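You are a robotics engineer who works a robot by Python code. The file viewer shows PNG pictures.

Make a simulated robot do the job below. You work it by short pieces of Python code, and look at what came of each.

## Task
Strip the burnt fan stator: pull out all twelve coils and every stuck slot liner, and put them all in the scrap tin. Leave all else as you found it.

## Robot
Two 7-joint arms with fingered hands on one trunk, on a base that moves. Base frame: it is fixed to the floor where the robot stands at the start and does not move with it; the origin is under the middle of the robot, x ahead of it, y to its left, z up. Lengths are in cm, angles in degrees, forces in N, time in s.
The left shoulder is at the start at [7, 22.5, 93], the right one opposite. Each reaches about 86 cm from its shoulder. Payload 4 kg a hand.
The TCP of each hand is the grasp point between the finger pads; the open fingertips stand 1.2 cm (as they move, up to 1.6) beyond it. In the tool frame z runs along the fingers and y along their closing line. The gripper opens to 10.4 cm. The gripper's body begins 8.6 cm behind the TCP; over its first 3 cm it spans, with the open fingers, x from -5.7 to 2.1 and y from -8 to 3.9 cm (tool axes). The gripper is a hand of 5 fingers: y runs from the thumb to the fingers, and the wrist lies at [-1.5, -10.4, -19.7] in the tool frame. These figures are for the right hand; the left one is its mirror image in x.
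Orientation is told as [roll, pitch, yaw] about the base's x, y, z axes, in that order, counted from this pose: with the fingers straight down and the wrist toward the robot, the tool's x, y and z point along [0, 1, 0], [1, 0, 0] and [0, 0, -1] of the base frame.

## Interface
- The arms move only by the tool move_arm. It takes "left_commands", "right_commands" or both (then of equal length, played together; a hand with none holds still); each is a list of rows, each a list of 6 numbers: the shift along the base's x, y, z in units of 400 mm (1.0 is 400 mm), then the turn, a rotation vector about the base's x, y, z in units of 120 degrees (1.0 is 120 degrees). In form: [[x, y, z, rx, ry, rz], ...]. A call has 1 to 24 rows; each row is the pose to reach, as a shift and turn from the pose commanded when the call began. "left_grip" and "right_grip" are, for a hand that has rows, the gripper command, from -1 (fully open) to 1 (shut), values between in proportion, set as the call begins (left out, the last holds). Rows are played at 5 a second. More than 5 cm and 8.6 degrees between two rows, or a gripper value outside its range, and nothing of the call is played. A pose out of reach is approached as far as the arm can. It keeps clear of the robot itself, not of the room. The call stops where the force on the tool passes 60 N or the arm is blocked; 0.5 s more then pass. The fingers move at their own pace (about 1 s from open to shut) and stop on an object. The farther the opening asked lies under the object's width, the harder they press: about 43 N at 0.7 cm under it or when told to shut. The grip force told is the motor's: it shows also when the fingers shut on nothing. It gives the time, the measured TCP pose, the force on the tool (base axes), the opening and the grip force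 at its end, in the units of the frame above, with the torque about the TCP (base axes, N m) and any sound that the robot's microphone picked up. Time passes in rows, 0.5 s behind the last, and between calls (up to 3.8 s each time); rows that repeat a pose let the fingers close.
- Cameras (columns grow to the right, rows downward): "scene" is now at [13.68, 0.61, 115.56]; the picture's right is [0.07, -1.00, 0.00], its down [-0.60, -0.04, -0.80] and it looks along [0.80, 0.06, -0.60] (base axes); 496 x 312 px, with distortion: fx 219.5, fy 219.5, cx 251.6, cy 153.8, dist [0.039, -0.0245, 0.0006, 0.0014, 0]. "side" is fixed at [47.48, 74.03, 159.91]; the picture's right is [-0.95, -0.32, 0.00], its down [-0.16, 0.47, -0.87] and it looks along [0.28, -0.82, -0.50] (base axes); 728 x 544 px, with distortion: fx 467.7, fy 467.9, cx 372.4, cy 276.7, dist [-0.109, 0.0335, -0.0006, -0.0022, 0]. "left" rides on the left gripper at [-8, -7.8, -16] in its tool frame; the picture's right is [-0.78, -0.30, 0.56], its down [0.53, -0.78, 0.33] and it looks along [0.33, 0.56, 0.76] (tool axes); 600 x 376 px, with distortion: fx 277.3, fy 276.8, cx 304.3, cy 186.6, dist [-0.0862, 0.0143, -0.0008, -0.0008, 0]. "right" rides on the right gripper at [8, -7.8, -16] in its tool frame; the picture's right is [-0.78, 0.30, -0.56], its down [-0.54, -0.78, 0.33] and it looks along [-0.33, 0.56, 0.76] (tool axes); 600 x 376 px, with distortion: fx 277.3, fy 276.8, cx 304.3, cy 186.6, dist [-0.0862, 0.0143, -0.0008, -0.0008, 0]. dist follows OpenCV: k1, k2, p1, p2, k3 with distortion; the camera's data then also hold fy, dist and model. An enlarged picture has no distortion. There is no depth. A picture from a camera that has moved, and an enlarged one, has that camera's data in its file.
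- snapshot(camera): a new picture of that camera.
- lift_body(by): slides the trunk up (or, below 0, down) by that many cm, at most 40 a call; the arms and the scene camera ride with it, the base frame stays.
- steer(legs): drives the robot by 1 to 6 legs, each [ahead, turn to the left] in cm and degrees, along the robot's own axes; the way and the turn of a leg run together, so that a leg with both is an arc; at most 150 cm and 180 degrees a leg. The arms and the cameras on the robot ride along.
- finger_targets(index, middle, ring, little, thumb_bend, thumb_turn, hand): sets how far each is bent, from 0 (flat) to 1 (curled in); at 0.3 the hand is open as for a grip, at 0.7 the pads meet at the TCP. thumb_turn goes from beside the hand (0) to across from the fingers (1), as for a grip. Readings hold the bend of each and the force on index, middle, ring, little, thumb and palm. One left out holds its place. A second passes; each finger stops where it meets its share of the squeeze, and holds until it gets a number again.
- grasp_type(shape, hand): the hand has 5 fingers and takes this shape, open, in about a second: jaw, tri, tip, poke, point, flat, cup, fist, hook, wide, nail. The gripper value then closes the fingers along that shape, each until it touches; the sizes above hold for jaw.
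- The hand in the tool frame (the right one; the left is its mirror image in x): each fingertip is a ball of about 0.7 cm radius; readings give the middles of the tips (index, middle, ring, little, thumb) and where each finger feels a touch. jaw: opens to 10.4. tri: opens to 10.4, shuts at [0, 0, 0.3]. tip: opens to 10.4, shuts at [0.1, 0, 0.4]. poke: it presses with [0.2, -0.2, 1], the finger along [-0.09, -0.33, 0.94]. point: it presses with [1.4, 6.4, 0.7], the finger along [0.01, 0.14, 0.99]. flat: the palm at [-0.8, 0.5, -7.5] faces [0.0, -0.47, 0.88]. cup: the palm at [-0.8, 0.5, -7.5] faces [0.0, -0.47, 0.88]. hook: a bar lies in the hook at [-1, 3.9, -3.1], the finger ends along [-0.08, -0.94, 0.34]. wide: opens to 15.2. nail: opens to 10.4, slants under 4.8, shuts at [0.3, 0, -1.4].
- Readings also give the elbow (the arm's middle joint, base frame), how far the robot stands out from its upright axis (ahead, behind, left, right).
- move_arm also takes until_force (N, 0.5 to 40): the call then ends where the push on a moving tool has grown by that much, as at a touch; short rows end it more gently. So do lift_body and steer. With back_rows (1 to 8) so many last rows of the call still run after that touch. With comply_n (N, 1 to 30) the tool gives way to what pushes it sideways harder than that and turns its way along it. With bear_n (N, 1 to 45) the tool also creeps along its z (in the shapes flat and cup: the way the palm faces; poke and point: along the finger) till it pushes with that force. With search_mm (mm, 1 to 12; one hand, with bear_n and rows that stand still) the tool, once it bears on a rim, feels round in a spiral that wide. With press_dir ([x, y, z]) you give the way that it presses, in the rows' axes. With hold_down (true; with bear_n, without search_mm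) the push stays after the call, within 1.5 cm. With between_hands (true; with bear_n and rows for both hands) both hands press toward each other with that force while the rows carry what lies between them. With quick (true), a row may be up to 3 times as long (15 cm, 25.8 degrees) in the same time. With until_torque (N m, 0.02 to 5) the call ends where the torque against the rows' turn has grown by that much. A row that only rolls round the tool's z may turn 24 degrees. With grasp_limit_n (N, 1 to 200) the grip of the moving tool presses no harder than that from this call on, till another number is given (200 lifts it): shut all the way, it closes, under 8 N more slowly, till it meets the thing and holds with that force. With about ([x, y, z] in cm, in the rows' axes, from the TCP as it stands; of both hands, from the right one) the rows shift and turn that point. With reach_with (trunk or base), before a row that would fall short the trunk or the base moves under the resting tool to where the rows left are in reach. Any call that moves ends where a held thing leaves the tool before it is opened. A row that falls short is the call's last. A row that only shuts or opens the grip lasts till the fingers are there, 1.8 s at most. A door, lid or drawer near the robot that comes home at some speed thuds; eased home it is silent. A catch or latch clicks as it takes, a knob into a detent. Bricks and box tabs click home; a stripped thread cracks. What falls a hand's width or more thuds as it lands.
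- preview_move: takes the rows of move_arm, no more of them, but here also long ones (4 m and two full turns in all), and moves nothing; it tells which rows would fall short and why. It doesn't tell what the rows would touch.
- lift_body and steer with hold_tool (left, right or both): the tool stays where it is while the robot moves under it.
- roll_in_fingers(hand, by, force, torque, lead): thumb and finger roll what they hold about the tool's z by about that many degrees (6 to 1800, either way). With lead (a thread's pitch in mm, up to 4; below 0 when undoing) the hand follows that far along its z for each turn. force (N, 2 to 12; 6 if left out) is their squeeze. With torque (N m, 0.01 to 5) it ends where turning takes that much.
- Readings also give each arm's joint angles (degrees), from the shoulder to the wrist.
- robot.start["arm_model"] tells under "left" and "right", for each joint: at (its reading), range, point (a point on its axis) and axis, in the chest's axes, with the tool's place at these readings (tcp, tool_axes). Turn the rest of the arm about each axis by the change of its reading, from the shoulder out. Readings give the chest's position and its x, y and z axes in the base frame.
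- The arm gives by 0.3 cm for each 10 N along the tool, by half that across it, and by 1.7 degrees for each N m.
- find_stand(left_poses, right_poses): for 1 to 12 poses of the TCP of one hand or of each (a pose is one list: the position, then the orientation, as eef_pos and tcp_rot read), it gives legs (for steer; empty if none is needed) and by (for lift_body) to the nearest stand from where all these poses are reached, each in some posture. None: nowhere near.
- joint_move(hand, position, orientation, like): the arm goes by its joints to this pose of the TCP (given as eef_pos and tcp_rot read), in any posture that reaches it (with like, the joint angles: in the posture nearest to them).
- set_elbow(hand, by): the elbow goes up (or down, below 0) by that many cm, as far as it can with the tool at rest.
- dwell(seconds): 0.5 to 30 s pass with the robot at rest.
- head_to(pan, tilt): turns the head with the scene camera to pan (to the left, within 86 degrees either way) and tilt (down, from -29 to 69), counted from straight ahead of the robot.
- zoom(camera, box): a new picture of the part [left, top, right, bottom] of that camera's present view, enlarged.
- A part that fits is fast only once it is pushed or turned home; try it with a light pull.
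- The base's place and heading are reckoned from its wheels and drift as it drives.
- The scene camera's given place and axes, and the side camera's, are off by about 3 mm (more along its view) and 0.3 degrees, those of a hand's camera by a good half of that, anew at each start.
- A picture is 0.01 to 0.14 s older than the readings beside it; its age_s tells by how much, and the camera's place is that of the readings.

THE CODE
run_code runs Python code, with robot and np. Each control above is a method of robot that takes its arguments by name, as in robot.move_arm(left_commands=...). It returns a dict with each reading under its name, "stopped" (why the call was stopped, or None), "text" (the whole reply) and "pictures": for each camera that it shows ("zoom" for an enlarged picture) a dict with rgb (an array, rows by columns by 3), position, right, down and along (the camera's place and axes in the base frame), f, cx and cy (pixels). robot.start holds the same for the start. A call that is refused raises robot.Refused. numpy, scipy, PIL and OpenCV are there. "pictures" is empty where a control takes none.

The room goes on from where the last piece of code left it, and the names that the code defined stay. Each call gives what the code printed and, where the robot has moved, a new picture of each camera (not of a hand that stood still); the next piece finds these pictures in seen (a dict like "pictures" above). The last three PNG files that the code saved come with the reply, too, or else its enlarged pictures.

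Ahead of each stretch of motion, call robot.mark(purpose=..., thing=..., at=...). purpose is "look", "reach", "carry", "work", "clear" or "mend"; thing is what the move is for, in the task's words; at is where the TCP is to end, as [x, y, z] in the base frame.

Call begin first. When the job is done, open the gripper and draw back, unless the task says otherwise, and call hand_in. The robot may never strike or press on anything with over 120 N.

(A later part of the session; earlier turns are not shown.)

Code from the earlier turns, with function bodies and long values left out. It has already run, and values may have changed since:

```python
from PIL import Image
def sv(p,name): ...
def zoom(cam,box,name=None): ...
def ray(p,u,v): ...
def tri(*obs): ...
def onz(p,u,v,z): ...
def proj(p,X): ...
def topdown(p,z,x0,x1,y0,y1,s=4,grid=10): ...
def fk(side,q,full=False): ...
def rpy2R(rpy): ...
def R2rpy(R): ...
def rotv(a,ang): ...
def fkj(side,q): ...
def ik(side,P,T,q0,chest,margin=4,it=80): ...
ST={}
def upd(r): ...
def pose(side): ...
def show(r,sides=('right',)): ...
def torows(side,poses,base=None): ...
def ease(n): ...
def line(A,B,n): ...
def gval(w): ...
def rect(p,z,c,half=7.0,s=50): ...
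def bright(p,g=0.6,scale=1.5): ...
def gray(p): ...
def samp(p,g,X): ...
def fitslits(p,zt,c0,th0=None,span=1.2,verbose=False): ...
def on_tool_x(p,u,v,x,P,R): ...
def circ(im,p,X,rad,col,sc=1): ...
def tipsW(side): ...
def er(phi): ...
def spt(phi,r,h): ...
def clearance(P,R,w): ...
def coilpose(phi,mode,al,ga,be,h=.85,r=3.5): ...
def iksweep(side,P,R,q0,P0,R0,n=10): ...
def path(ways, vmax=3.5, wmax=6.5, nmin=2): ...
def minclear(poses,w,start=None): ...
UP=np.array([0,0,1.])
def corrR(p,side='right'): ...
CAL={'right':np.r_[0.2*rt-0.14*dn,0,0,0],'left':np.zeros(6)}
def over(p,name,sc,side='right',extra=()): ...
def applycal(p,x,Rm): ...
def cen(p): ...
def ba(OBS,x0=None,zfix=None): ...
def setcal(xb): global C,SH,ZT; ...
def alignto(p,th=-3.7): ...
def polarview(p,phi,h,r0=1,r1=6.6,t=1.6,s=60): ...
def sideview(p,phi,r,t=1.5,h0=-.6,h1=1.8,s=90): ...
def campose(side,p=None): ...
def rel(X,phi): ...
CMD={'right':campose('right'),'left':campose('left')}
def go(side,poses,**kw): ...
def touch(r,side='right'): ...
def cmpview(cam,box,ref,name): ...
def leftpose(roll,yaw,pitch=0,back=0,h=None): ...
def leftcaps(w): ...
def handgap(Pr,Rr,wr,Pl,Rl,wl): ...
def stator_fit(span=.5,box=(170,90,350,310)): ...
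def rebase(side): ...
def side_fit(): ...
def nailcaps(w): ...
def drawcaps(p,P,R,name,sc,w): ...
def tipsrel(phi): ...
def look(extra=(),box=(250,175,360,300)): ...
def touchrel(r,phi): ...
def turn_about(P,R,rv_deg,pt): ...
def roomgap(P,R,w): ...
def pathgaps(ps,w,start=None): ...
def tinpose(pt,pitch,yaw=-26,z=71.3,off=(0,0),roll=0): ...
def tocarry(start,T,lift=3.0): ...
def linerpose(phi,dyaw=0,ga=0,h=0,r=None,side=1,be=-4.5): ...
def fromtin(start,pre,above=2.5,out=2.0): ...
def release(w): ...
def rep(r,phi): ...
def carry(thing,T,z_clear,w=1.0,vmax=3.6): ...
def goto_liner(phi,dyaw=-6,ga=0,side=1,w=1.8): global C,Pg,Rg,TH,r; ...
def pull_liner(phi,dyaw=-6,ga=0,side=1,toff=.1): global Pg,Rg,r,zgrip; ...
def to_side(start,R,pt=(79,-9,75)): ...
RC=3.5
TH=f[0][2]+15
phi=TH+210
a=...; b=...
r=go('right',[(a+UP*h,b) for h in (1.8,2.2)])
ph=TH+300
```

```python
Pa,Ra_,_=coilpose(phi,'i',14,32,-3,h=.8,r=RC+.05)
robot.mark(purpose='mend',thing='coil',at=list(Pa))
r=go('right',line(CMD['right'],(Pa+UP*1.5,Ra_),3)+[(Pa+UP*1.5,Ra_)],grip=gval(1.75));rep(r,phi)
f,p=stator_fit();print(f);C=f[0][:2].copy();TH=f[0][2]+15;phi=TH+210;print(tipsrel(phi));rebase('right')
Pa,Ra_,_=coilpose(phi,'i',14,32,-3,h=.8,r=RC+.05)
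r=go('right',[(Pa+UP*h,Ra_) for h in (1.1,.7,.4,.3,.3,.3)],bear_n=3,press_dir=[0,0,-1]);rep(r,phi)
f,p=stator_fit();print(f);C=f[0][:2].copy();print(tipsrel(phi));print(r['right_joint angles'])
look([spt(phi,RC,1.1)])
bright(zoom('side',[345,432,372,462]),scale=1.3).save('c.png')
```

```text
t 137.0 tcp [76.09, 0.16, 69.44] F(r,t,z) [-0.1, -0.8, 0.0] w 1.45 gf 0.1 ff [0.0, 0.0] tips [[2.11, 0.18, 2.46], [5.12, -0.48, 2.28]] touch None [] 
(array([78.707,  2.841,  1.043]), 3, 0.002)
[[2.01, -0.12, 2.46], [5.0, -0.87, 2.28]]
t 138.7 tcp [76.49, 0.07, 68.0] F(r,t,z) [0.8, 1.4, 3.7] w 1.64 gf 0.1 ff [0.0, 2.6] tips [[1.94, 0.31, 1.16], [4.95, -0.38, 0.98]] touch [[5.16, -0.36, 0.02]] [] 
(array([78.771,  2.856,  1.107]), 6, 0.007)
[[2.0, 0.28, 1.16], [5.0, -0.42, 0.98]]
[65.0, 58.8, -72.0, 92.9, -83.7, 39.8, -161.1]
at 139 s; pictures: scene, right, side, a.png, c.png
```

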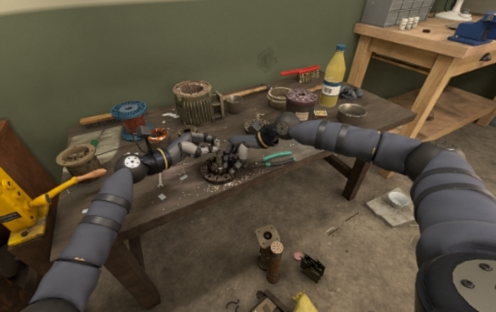

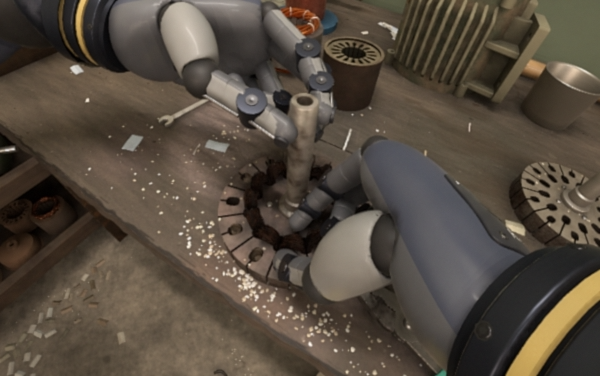

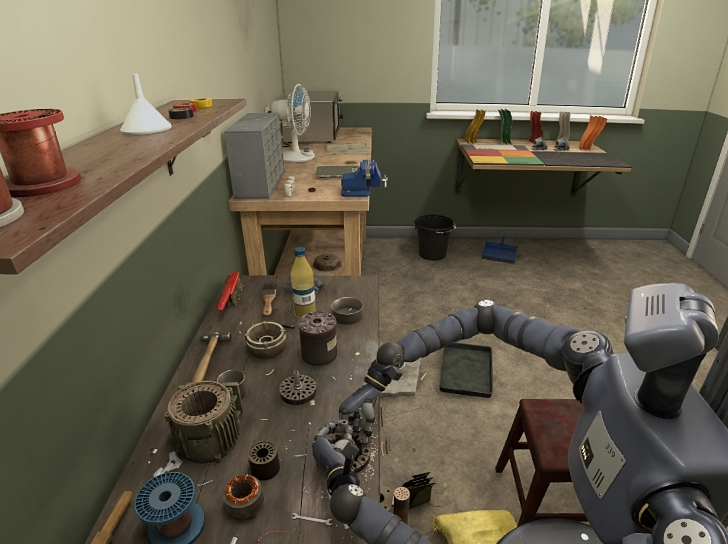

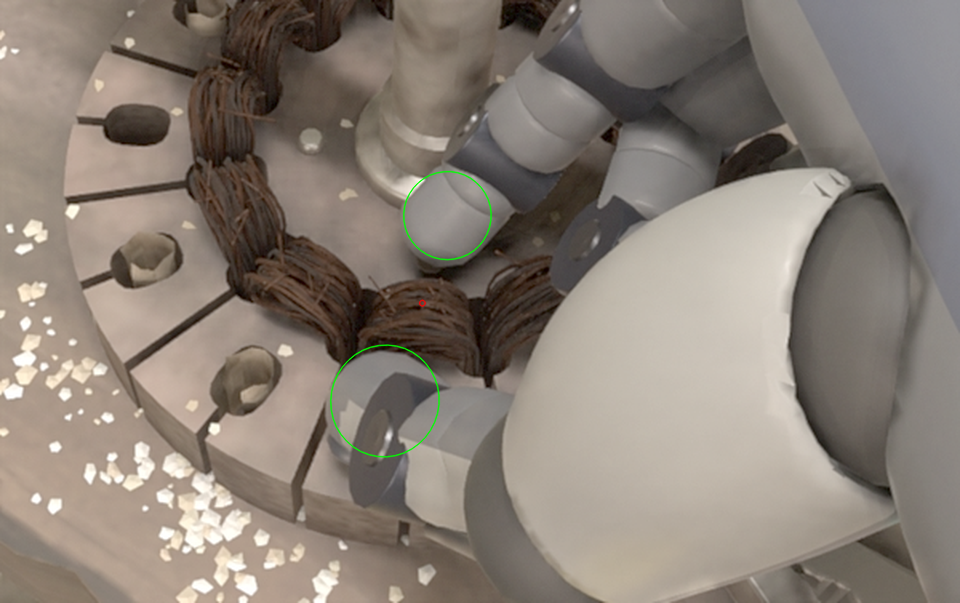

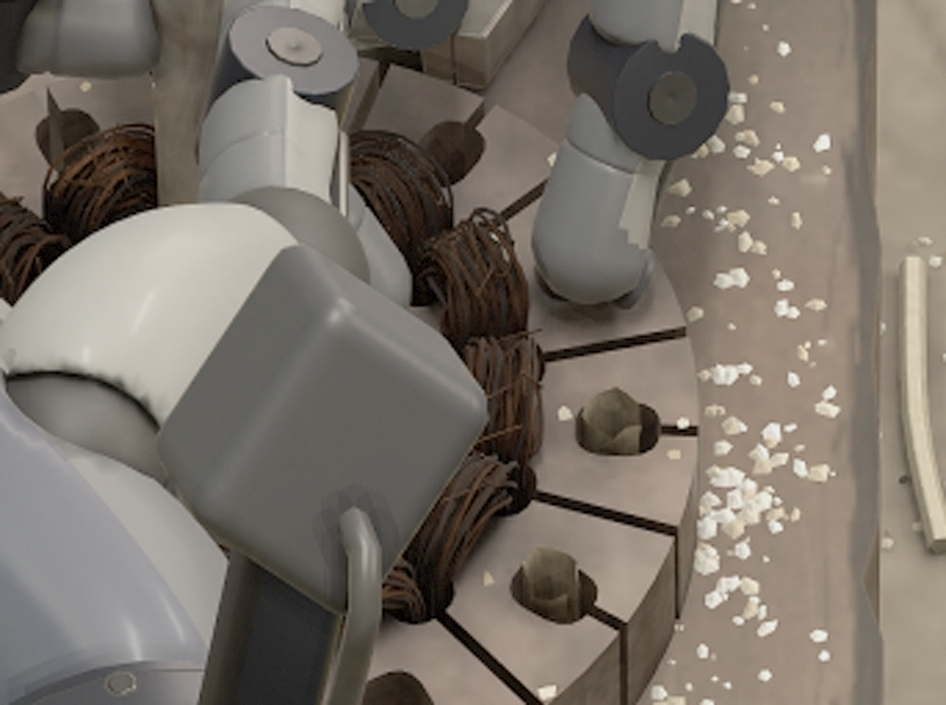

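```python
TH=f[0][2]+15;phi=TH+210;a,b=rebase('right')
Pg,Rg,_=coilpose(phi,'i',7,32,2,h=.9,r=RC)
print(clearance(Pg,Rg,.3),robot.preview_move(right_commands=torows('right',line(CMD['right'],(Pg,Rg),3),CMD['right']))['text'][:100])
robot.mark(purpose='work',thing='coil',at=list(Pg+UP*2.6))
r=go('right',line(CMD['right'],(Pg,Rg),3)+[(Pg,Rg)]*2,grip=gval(1.0),bear_n=14,press_dir=[0,0,-1]);rep(r,phi)
r=go('right',[CMD['right']]*4,grip=1,grasp_limit_n=200,bear_n=14,press_dir=[0,0,-1]);rep(r,phi)
f,p=stator_fit();print(f);C=f[0][:2].copy();print(tipsrel(phi))
look([spt(phi,RC,1.1)])
bright(zoom('side',[345,432,372,462]),scale=1.3).save('c.png')
```

```text
(np.float64(0.1888032960923055), np.float64(1.7915179764353923)) every row is in reach
right fingertips at the last pose, as now bent (base frame): [[77.4, 1.2, 67.4
t 140.2 tcp [76.59, 0.09, 67.89] F(r,t,z) [-0.0, -0.0, 12.0] w 1.31 gf 16.6 ff [15.8, 9.0] tips [[2.48, 0.09, 0.93], [4.46, -0.01, 1.01]] touch [[2.67, -0.0, 0.32], [3.9, -0.08, 0.9]] [] 
t 141.2 tcp [76.39, 0.14, 67.69] F(r,t,z) [2.3, -0.4, 13.6] w 0.9 gf 42.8 ff [44.1, 36.9] tips [[2.7, -0.0, 0.85], [4.35, -0.16, 0.95]] touch [[2.81, -0.1, 0.43], [3.96, -0.08, 0.84]] [] 
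(array([78.709,  2.869,  1.08 ]), 6, 0.004)
[[2.66, 0.05, 0.85], [4.32, -0.1, 0.95]]
at 141 s; pictures: scene, right, side, a.png, c.png
```

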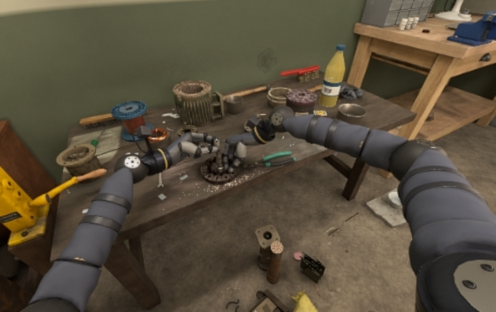

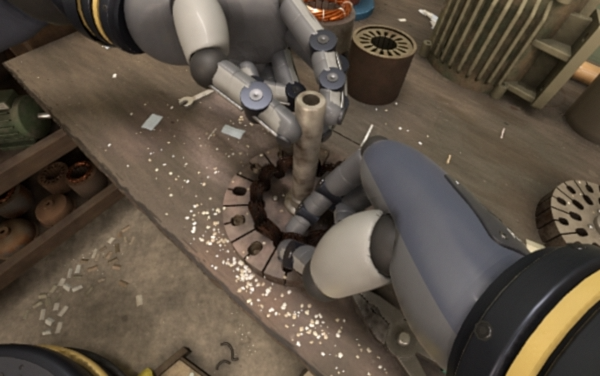

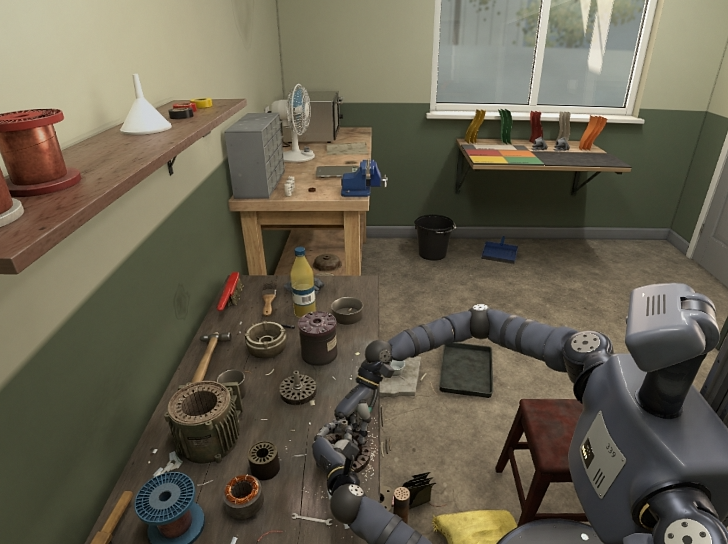

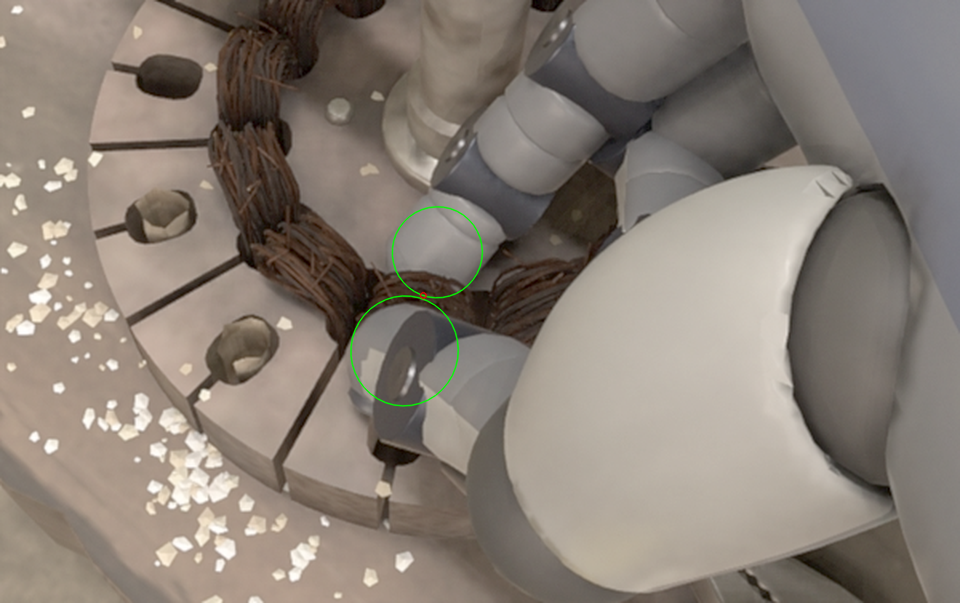

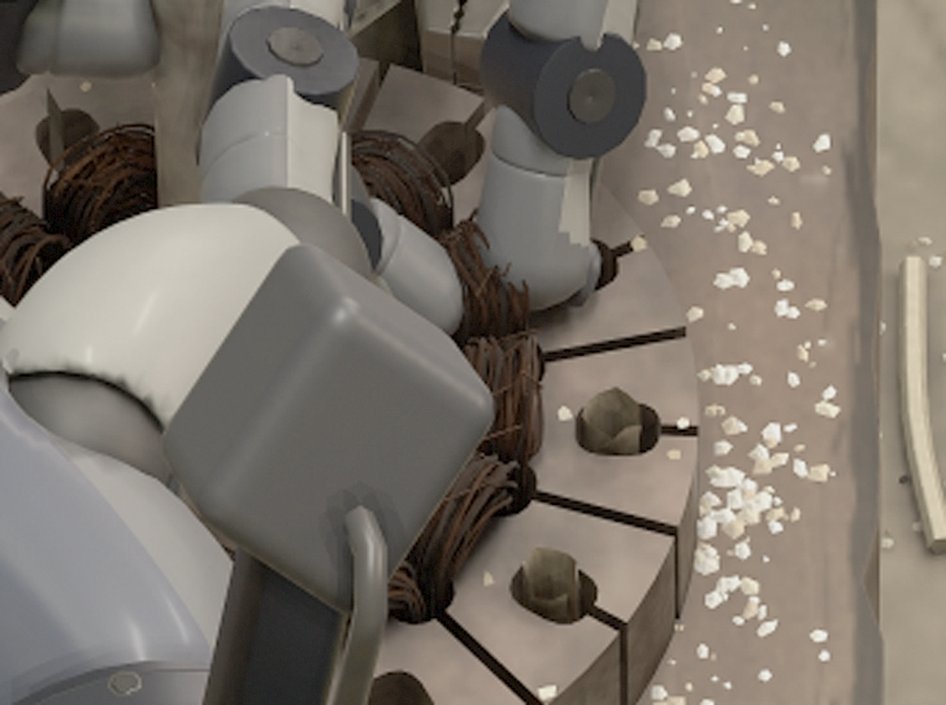

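```python
import inspect
a,b=rebase('right');a0=a.copy()
robot.mark(purpose='work',thing='coil',at=list(a+UP*2.5))
r=go('right',[(a+UP*h,b) for h in (.15,.3,.45,.6,.75,.9,.9,.9)]);rep(r,phi);show(r,('left',))
```

```text
t 142.9 tcp [76.26, 0.11, 67.82] F(r,t,z) [2.5, -0.3, 0.6] w 0.94 gf 43.2 ff [34.8, 34.2] tips [[2.56, -0.03, 0.9], [4.23, 0.0, 0.98]] touch [[2.79, -0.02, 0.64], [3.83, 0.09, 0.97]] [] 
t 142.9 stopped None
  left [78.73, 3.09, 75.06] [-75.3, -1.1, -4.7] F [1.8, 1.0, 18.7] w 0.74 gf 43.1 ff [21.5, 21.1, 0.0, 0.0, 40.6, 0.0]
at 143 s; pictures: scene, side
```

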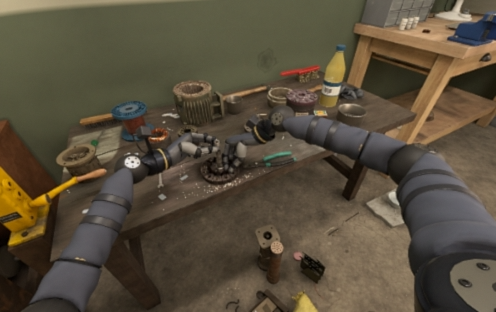

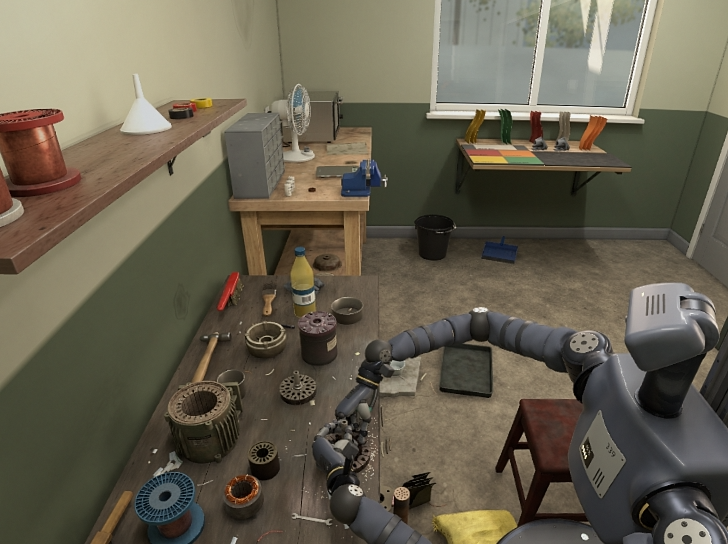

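```python
a,b=CMD['right']
log=[]
for k in range(6):
    a,b=CMD['right']
    r=go('right',[(a+UP*h,b) for h in (.08,.16,.24,.3)]);Fm=rep(r,phi);print('   left',r['left_eef_pos'],r['left_wrist_force'])
    log.append((Fm[2],r['right_eef_pos'][2]))
    if r['stopped'] or 'heard' in r['text'] or (k>0 and Fm[2]>log[-2][0]-1.5): break
look([spt(phi,RC,1.15)])
```

```text
t 143.9 tcp [76.24, 0.09, 67.83] F(r,t,z) [3.5, -1.3, -1.4] w 0.95 gf 43.2 ff [33.2, 34.2] tips [[2.69, -0.07, 0.85], [4.34, -0.11, 1.08]] touch [[2.81, -0.14, 0.77], [3.9, -0.06, 0.94]] [] 
   left [78.74, 3.09, 75.05] [1.3, 0.8, 18.2]
t 145.0 tcp [76.27, 0.02, 67.88] F(r,t,z) [1.9, -1.5, -6.6] w 0.95 gf 43.0 ff [31.1, 32.6] tips [[2.69, -0.04, 0.82], [4.35, -0.03, 0.97]] touch [[2.96, -0.13, 0.79], [3.89, -0.03, 0.98]] [] 
   left [78.74, 3.09, 75.05] [0.8, 1.5, 19.0]
t 146.0 tcp [76.12, 0.1, 67.98] F(r,t,z) [3.4, -0.8, -13.1] w 0.95 gf 42.7 ff [29.1, 32.5] tips [[2.69, 0.05, 0.84], [4.5, 0.06, 1.0]] touch [[3.04, -0.04, 0.88], [4.02, 0.06, 1.05]] [] 
   left [78.74, 3.09, 75.05] [1.0, 1.4, 19.4]
t 147.1 tcp [76.21, -0.01, 68.04] F(r,t,z) [4.6, -0.7, -15.7] w 0.95 gf 43.0 ff [27.4, 32.1] tips [[2.51, 0.05, 1.11], [4.16, 0.17, 1.36]] touch [[2.84, -0.04, 1.19], [3.72, 0.09, 1.22]] [] 
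   left [78.74, 3.09, 75.05] [0.3, 1.1, 18.7]
t 148.8 tcp [76.53, 0.27, 69.5] F(r,t,z) [1.1, 0.3, -0.3] w 0.0 gf 0.0 ff [0.0, 0.1] tips [[2.4, 0.07, 2.44], [3.72, 0.05, 2.51]] touch None [] stopped in row 4 (right hand): the held thing left the tool; the commanded pose is now the measured one
   left [78.74, 3.09, 75.05] [2.6, -0.3, 16.5]
at 149 s; pictures: scene, right, side, a.png
```

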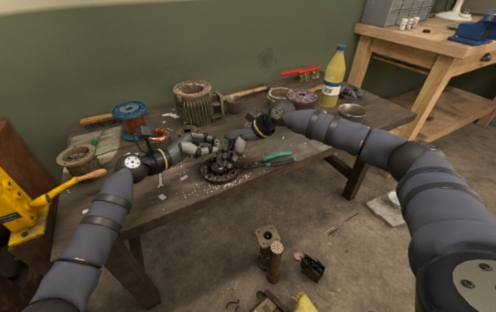

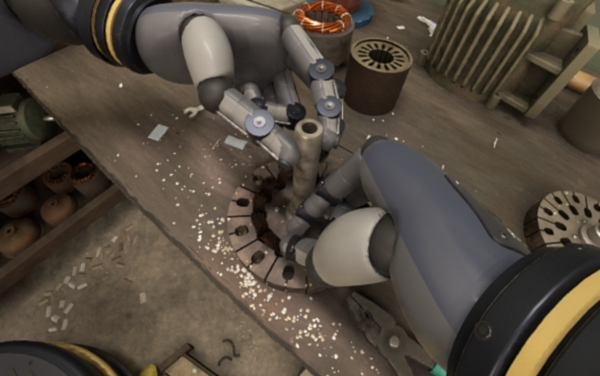

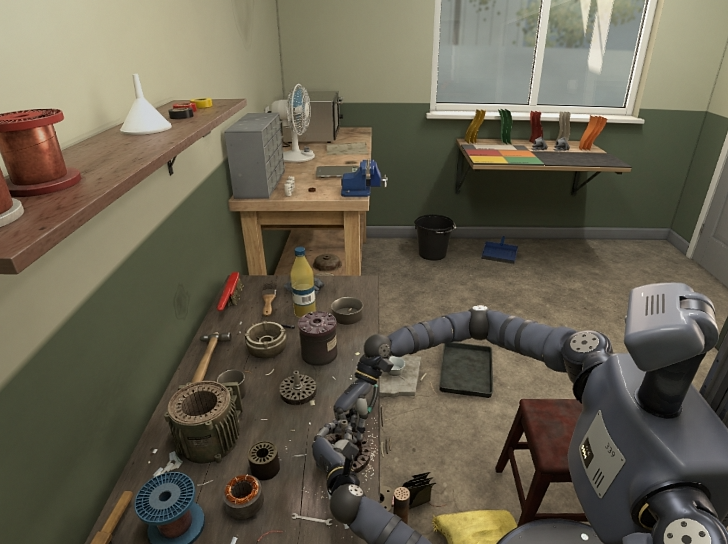

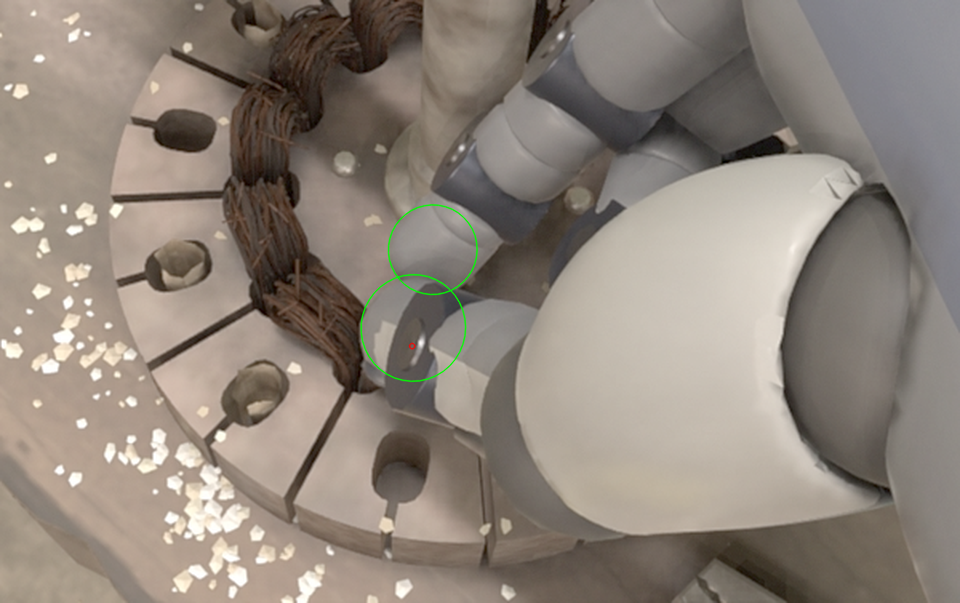

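```python
import os
ims=[]
for cam in ('left','scene','side'):
    p=robot.snapshot(camera=cam)['pictures'][cam]
    u=np.array(proj(p,spt(phi,RC,.6))).ravel();print(cam,u,p['rgb'].shape)
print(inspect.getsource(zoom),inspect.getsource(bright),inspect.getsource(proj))
Image.fromarray(robot.snapshot(camera='left')['pictures']['left']['rgb']).save('b.png')
```

```text
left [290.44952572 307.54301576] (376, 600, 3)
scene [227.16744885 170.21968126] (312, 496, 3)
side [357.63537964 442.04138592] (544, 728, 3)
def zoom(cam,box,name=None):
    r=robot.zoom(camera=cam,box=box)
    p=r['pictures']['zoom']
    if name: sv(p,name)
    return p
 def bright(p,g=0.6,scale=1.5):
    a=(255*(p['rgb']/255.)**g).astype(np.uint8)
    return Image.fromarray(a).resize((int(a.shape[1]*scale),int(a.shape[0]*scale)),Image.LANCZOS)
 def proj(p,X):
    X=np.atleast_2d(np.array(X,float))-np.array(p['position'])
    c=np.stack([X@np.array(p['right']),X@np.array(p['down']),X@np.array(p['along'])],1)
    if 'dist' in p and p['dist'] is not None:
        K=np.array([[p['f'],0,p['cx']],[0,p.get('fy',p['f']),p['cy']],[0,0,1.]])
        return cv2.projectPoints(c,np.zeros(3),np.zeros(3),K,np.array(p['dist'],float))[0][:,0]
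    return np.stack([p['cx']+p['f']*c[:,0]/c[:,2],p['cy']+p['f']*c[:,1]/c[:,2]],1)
at 149 s; pictures: b.png
```

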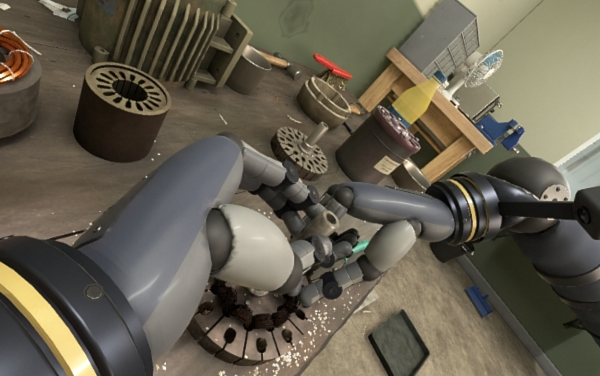

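```python
p=zoom('left',[205,265,325,350]);bright(p,g=.45,scale=1.8).save('a.png')
p=zoom('left',[255,270,345,335]);bright(p,g=.45,scale=1.8).save('b.png')
p=zoom('scene',[200,135,260,190]);bright(p,g=.5,scale=1.8).save('c.png')
```

```text
at 149 s; pictures: a.png, b.png, c.png
```

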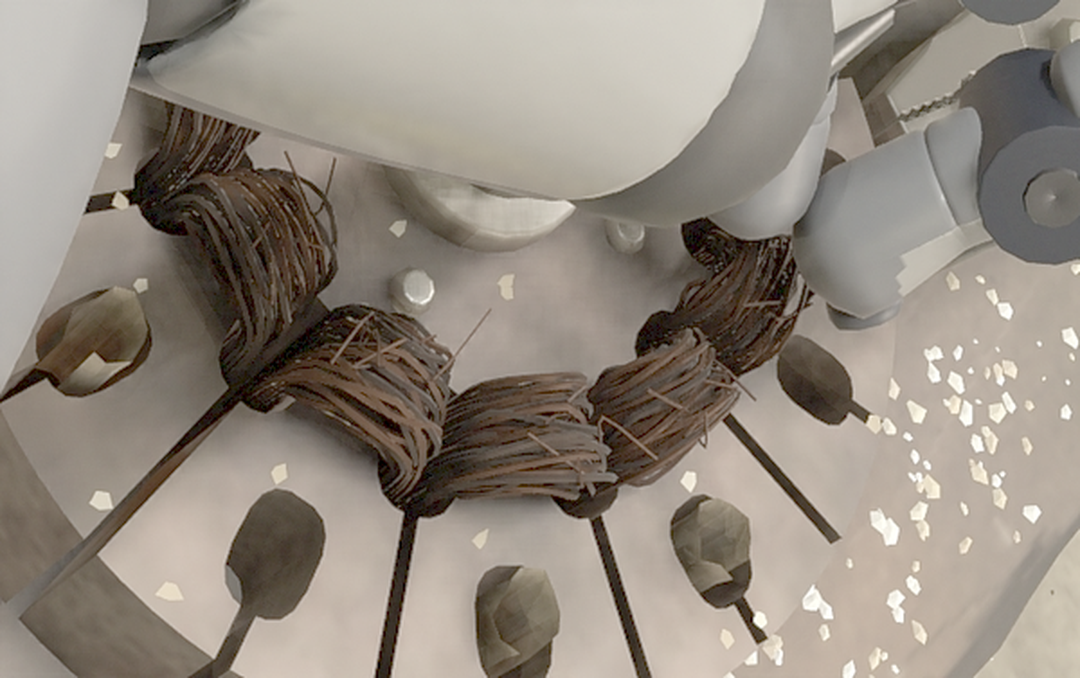

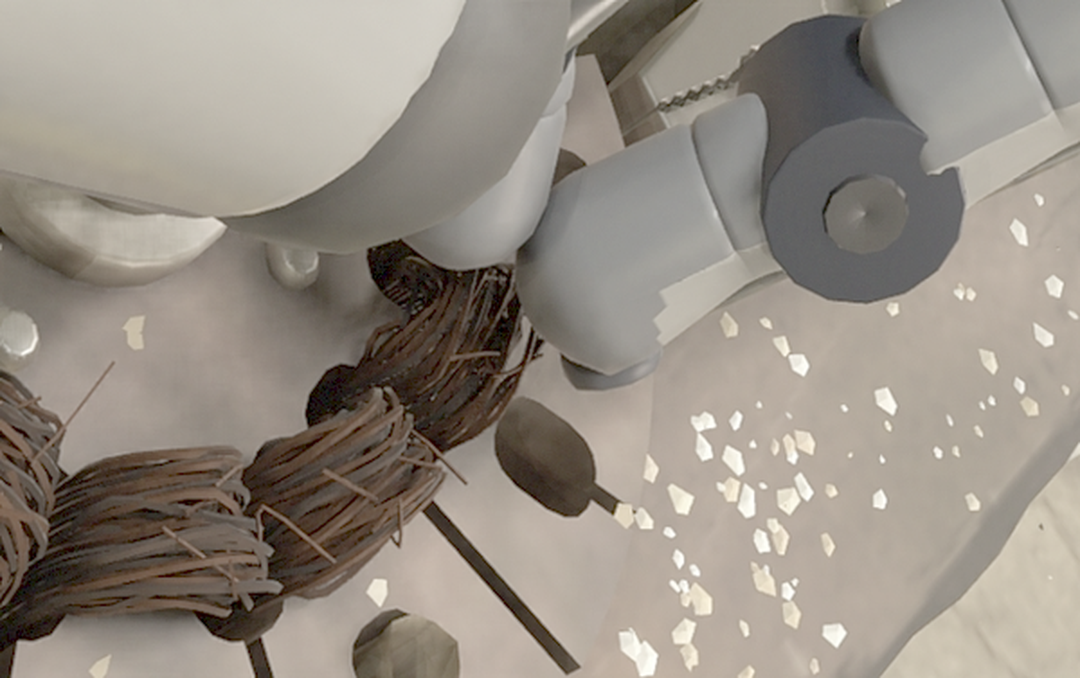

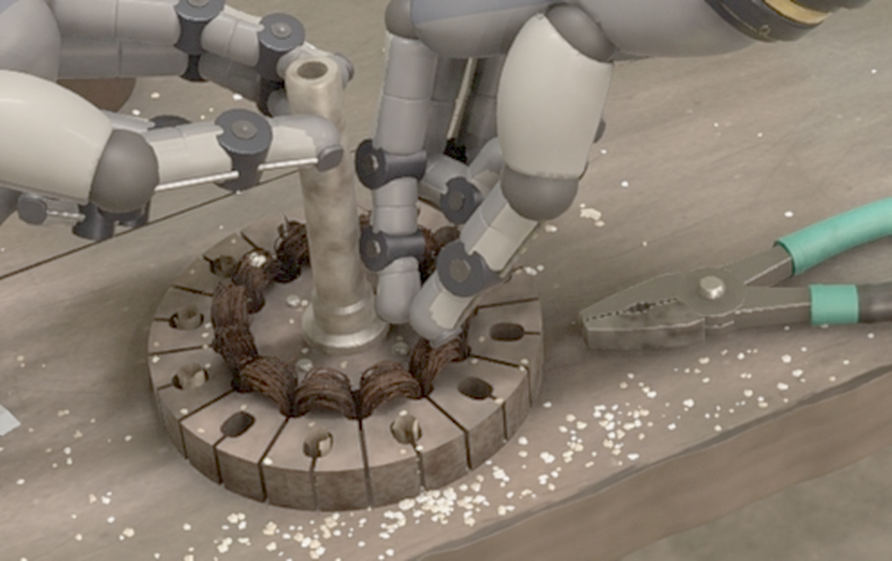

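```python
p=zoom('right',[265,95,355,180]);a,b=campose('right');q=applycal(p,CAL['right'],b)
im=np.array(bright(q,g=.7,scale=1.6))
al,bl=campose('left')
for t in np.array(ST['left_fingertips'])[[0,1,4]]: circ(im,q,al+bl@t,.7,(0,255,0),1.6);circ(im,q,al+bl@t,.03,(255,0,0),1.6)
Image.fromarray(im).save('a.png')
p=zoom('left',[285,195,355,275]);bright(p,g=.7,scale=1.6).save('b.png')
print(robot.start.keys())
print(robot.start['text'][:3000])
```

```text
dict_keys(['stopped', 'text', 't', 'left_eef_pos', 'left_tcp_rot', 'left_wrist_force', 'left_ft_torque', 'left_grip_width', 'left_grip_force', 'left_shape', 'left_bend', 'left_finger forces', 'left_fingertips', 'left_joint angles', 'left_elbow', 'right_eef_pos', 'right_tcp_rot', 'right_wrist_force', 'right_ft_torque', 'right_grip_width', 'right_grip_force', 'right_shape', 'right_bend', 'right_finger forces', 'right_fingertips', 'right_joint angles', 'right_elbow', 'trunk travel left (down, up)', 'robot x, y, heading', 'stands out', 'chest position', 'chest axes', 'head pan, tilt', 'pictures', 'arm_model'])
t: 0.0
left_eef_pos: [52.98, 30.28, 77.87]
left_tcp_rot: [0.1, 0.0, 0.0]
left_wrist_force: [-0.4, 0.3, -1.2]
left_ft_torque: [-0.03, 0.0, 0.03]
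left_grip_width: 10.36
left_grip_force: 0.2
left_shape: jaw
left_bend: [0.3, 0.3, 0.3, 0.3, 0.3, 0.97]
left_finger forces: [0.0, 0.0, 0.0, 0.0, 0.0, 0.1]
left_fingertips: [[-0.61, 5.76, 0.34], [1.12, 5.89, 0.43], [2.76, 5.97, -0.02], [4.3, 5.69, -1.89], [0.02, -5.86, 0.24]]
left_joint angles: [46.6, 54.0, -24.8, 116.7, 52.9, -95.5, 35.9]
left_elbow: [22.77, 48.49, 80.49]
right_eef_pos: [54.64, -25.25, 79.94]
right_tcp_rot: [0.1, 0.0, 0.0]
right_wrist_force: [0.0, 0.8, -0.2]
right_ft_torque: [-0.01, -0.03, -0.01]
right_grip_width: 10.34
right_grip_force: 0.1
right_shape: jaw
right_bend: [0.3, 0.3, 0.3, 0.3, 0.3, 0.97]
right_finger forces: [0.0, 0.0, 0.0, 0.1, 0.1, 0.1]
right_fingertips: [[0.66, 5.83, 0.3], [-1.09, 5.91, 0.33], [-2.74, 5.84, 0.0], [-4.21, 5.66, -1.95], [0.06, -5.91, 0.17]]
right_joint angles: [60.3, 49.8, -38.4, 114.5, -126.7, 97.5, -136.6]
right_elbow: [27.01, -46.95, 83.46]
trunk travel left (down, up): [-42.5, 51.5]
robot x, y, heading: [0.34, -0.07, 0.2]
stands out: [62.2, 27.0, 56.9, 55.0]
chest position: [0.03, -0.04, 92.99]
chest axes: [[1.0, 0.0, -0.0001], [0.0, 1.0, 0.0], [0.0001, 0.0, 1.0]]
head pan, tilt: [4.0, 37.1]
at 149 s; pictures: a.png, b.png
```

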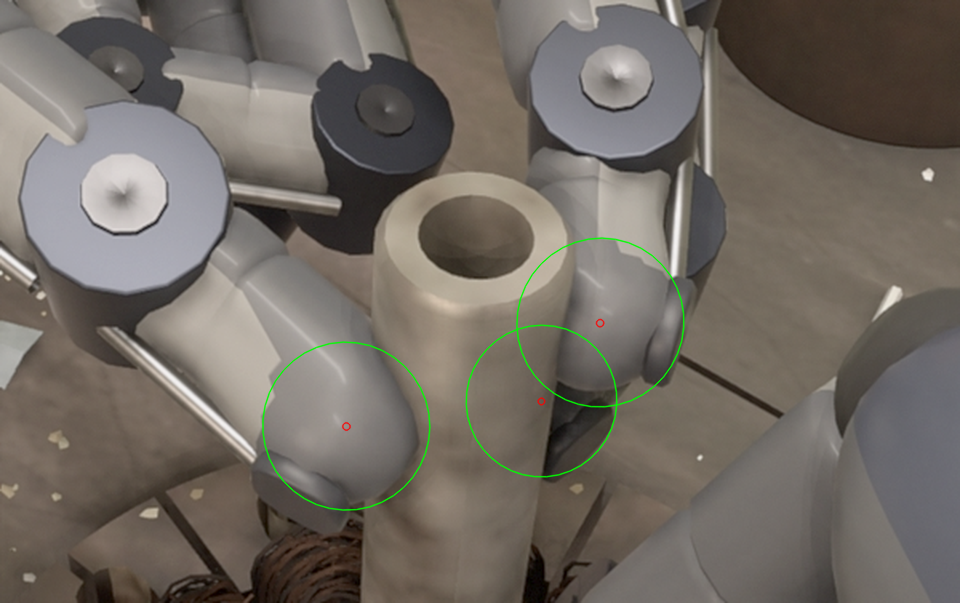

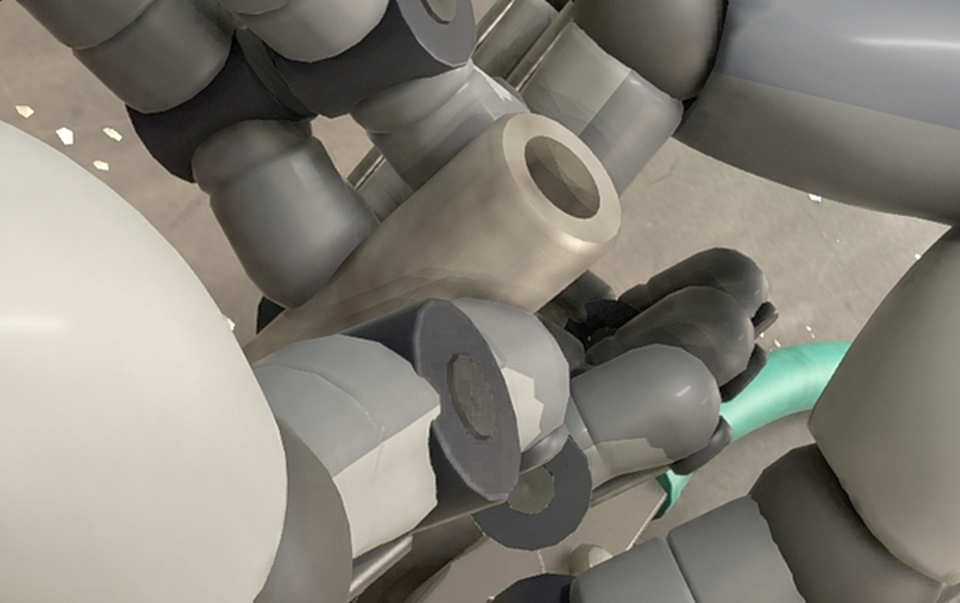

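```python
f,p=stator_fit();print(f)
print(tipsrel(phi),campose('right')[0],R2rpy(campose('right')[1]))
P,R,yaw=coilpose(phi,'i',7,32,2);print(P,yaw,clearance(P,R,1.6),handgap(P,R,1.6,*CMD['left'],1))
print(open('printed.txt').read()[-300:])
```

```text
(array([78.882,  2.825,  1.211]), 8, 0.002)
[[2.4, 0.07, 2.44], [3.72, 0.05, 2.51]] [76.60623553  0.28263876 69.56357871] [31.91756161  1.78547878 39.19496001]
[76.449777    0.23698223 67.93336636] 39.10699999999997 (np.float64(-0.12768635614967927), np.float64(1.741517976435381)) 0.86

at 149 s; pictures: 625_zoom.png
```

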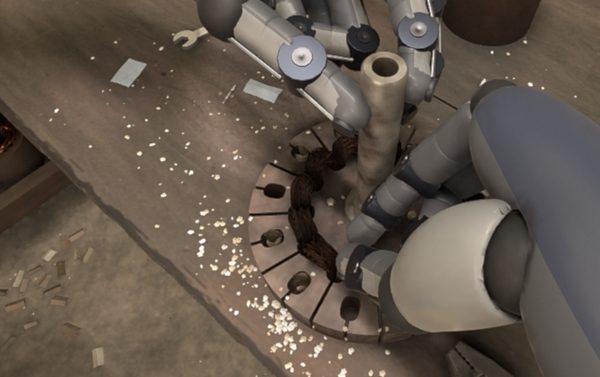

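```python
C=f[0][:2].copy();TH=f[0][2]+15;phi=TH+210
a,b=rebase('right')
P,R,yaw=coilpose(phi,'i',7,32,2,r=3.55)
robot.mark(purpose='mend',thing='coil',at=list(P))
r=go('right',[(a+(P+UP*1.6-a)*s,R) for s in (.4,.8,1,1)],grip=gval(1.5));rep(r,phi)
r=go('right',[(P+UP*h,R) for h in (1.1,.7,.4,.2,.1,.1)]);rep(r,phi)
look([spt(phi,RC,1.15)])
```

```text
t 149.9 tcp [76.57, 0.08, 69.37] F(r,t,z) [0.1, 0.6, 0.7] w 1.49 gf 0.1 ff [0.6, 0.1] tips [[1.97, 0.1, 2.32], [5.03, -0.21, 2.52]] touch [[0.66, 1.28, 4.16]] [] 
t 151.2 tcp [76.57, 0.14, 68.01] F(r,t,z) [-0.3, 0.4, 0.8] w 1.52 gf 0.1 ff [0.5, 0.0] tips [[1.99, 0.12, 0.94], [5.05, -0.2, 1.14]] touch [[2.02, 0.2, 0.01]] []
at 151 s; pictures: scene, right, side, a.png
```

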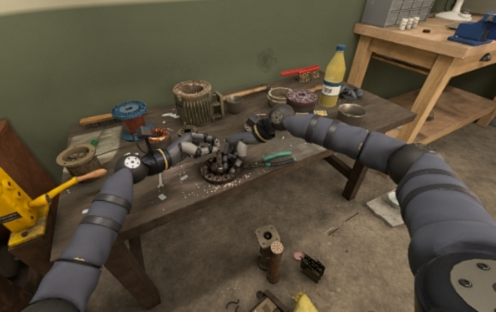

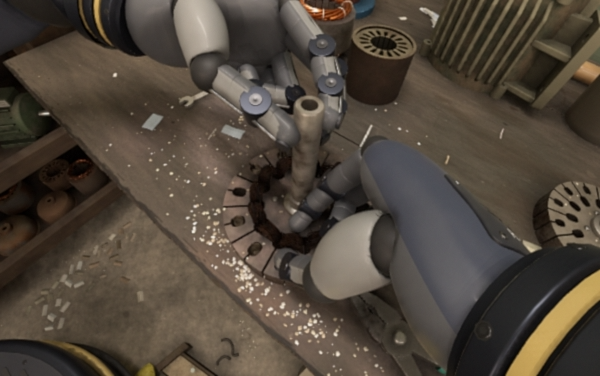

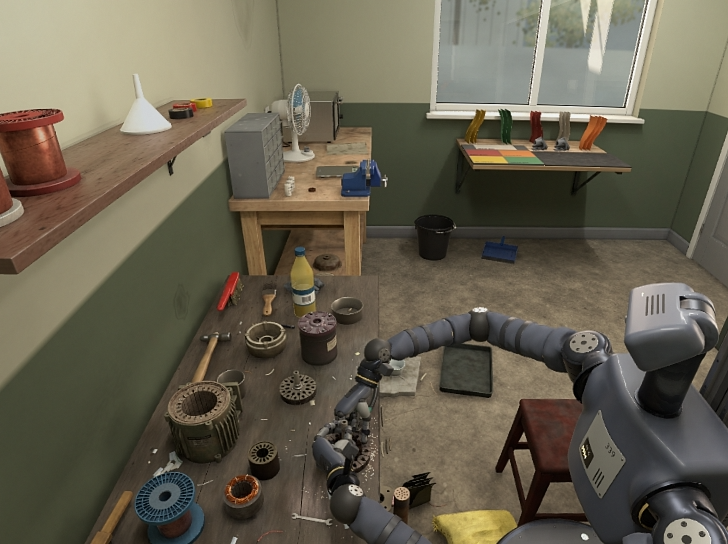

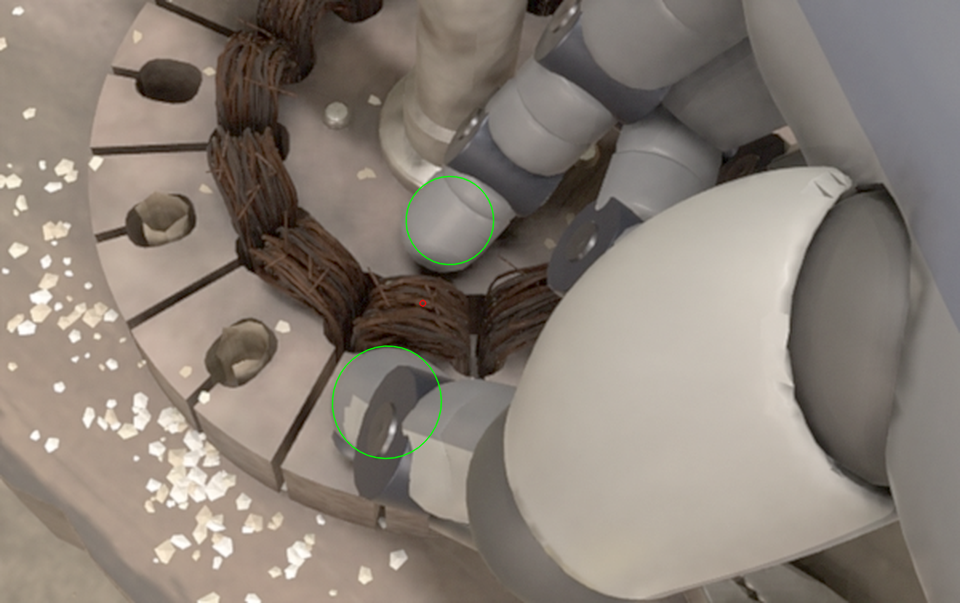

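```python
robot.mark(purpose='work',thing='coil',at=list(P))
r=go('right',[(P,R)]*3,grip=1,grasp_limit_n=200,bear_n=4);rep(r,phi);print(r['text'][r['text'].index('right_eef'):][:900])
look([spt(phi,RC,1.15)])
```

```text
t 152.3 tcp [76.37, -0.11, 67.91] F(r,t,z) [1.2, 0.0, 2.6] w 0.65 gf 42.9 ff [34.2, 38.2] tips [[2.67, -0.14, 0.85], [4.41, -0.12, 0.92]] touch [[3.02, -0.16, 0.7], [4.0, -0.19, 0.98]] [] 
right_eef_pos: [76.37, -0.11, 67.91]
right_tcp_rot: [31.8, 1.8, 39.3]
right_wrist_force: [-4.8, -4.4, 3.0]
right_mean force: [-0.85, -0.91, 2.6]
right_ft_torque: [0.06, -0.06, -0.04]
right_grip_width: 0.65
right_grip_force: 42.9
right_shape: tip
right_bend: [0.68, 0.95, 0.97, 0.99, 0.69, 1.0]
right_finger forces: [34.2, 0.0, 0.1, 0.0, 38.2, 0.1]
right_fingertips: [[0.09, 1.04, 0.29], [-0.93, -0.39, -5.08], [-2.5, -0.69, -5.92], [-3.64, -0.75, -6.44], [-0.09, -0.69, 0.16]]
right_touch: [[-0.01, 0.69, 0.42], -, -, -, [0.04, -0.29, 0.16]]
right_joint angles: [63.3, 53.6, -65.5, 85.0, -78.6, 52.7, -171.8]
right_elbow: [53.07, -35.88, 84.09]
right joints allow a turn about the tool's z of: [150.0, 0.0]
trunk travel left (down, up): [-42.3, 51.7]
robot x, y, heading: [13.71, 2.0, 17.2]
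stands out: [69.5, 27.0, 30.8, 55.4]
chest position: [13.67, 2.15, 92.76]
chest axes: [[0.9551, 0.2963, 0.002
at 152 s; pictures: scene, right, side, a.png
```

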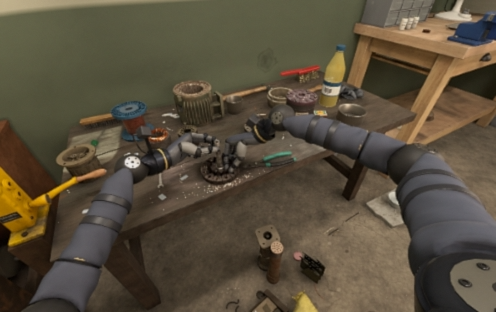

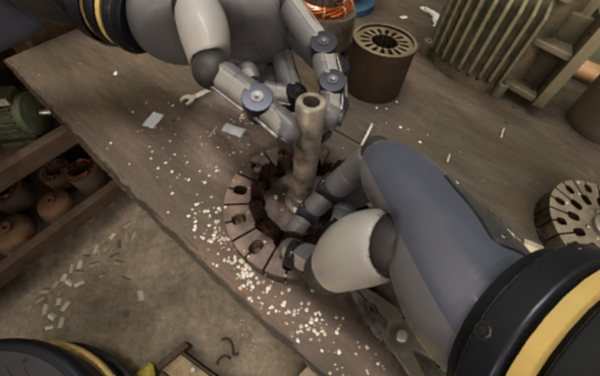

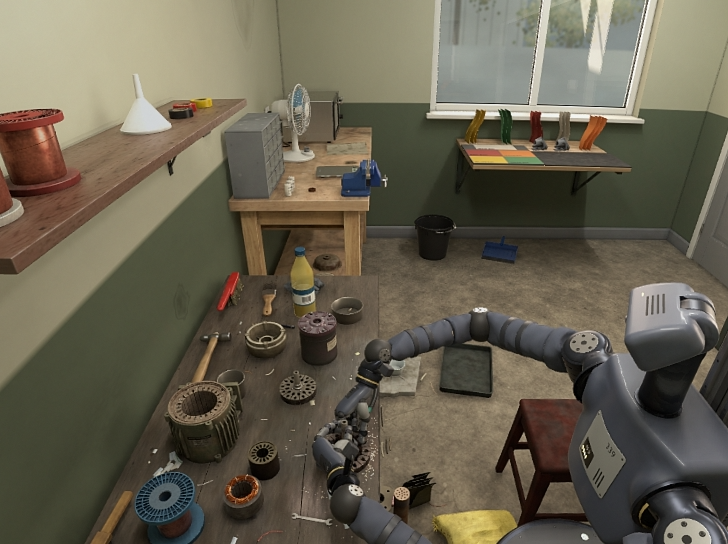

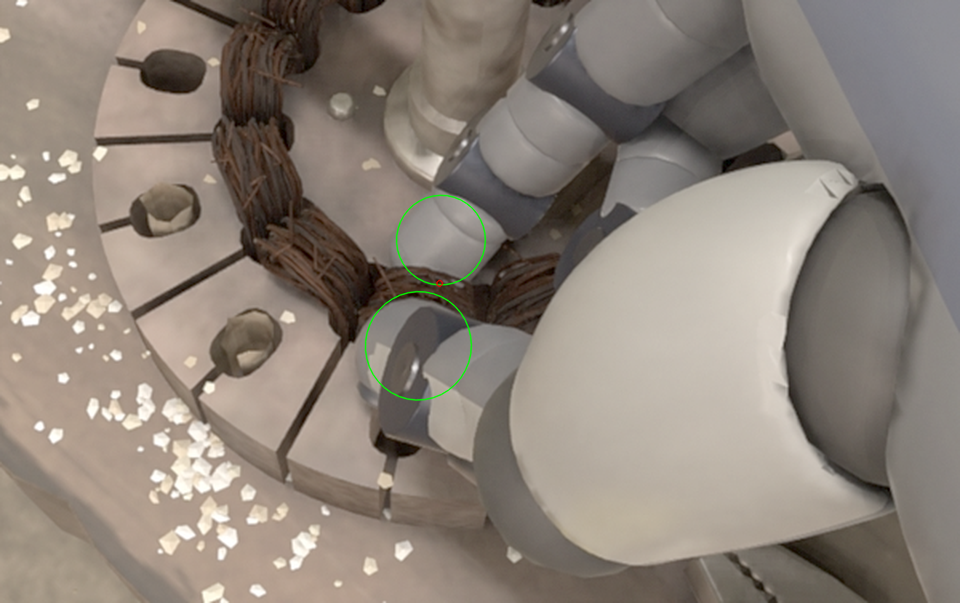

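```python
r=upd(robot.finger_targets(index=.8,thumb_bend=.8,hand='right'));rep(r,phi);print(r['text'][r['text'].index('right_eef'):][:700]);print(r['text'][-300:])
```

```text
t 153.3 tcp [76.47, -0.13, 67.71] F(r,t,z) [3.9, 0.7, 1.2] w 0.39 gf 13.0 ff [11.8, 14.2] tips [[2.59, -0.33, 1.01], [4.54, 0.12, 0.82]] touch [[2.94, -0.24, 0.97], [3.97, 0.15, 0.89]] [] 
right_eef_pos: [76.47, -0.13, 67.71]
right_tcp_rot: [32.1, 2.3, 38.9]
right_wrist_force: [-0.1, -4.0, 0.7]
right_mean force: [-2.21, -3.28, 1.24]
right_ft_torque: [-0.05, 0.06, -0.07]
right_grip_width: 0.39
right_grip_force: 13.0
right_shape: fingers
right_bend: [0.69, 0.97, 0.99, 1.0, 0.69, 1.0]
right_finger forces: [11.8, 0.0, 0.0, 0.0, 14.2, 0.0]
right_fingertips: [[0.8, 1.01, 0.31], [-0.87, -0.38, -5.37], [-2.56, -0.69, -6.17], [-3.54, -0.8, -6.68], [0.07, -0.86, 0.16]]
right_touch: [[0.66, 0.67, 0.28], -, -, -, [0.16, -0.3, 0.11]]
right_joint angles: [63.2, 53.6, -65.5, 84.6, -78.4, 52.9, -171.8]
right_elbow: [52.99, -35.84, 84.33]
trunk travel left (down, up): [-42.3, 51.7]
robot x, y,
, 84.33]
trunk travel left (down, up): [-42.3, 51.7]
robot x, y, heading: [13.72, 2.0, 17.3]
stands out: [69.6, 27.0, 30.8, 55.4]
chest position: [13.61, 2.02, 92.74]
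chest axes: [[0.955, 0.2966, 0.002], [-0.2966, 0.955, -0.0001], [-0.002, -0.0005, 1.0]]
head pan, tilt: [-28.0, 40.0]
stops so far: 1
at 153 s; pictures: scene, side
```

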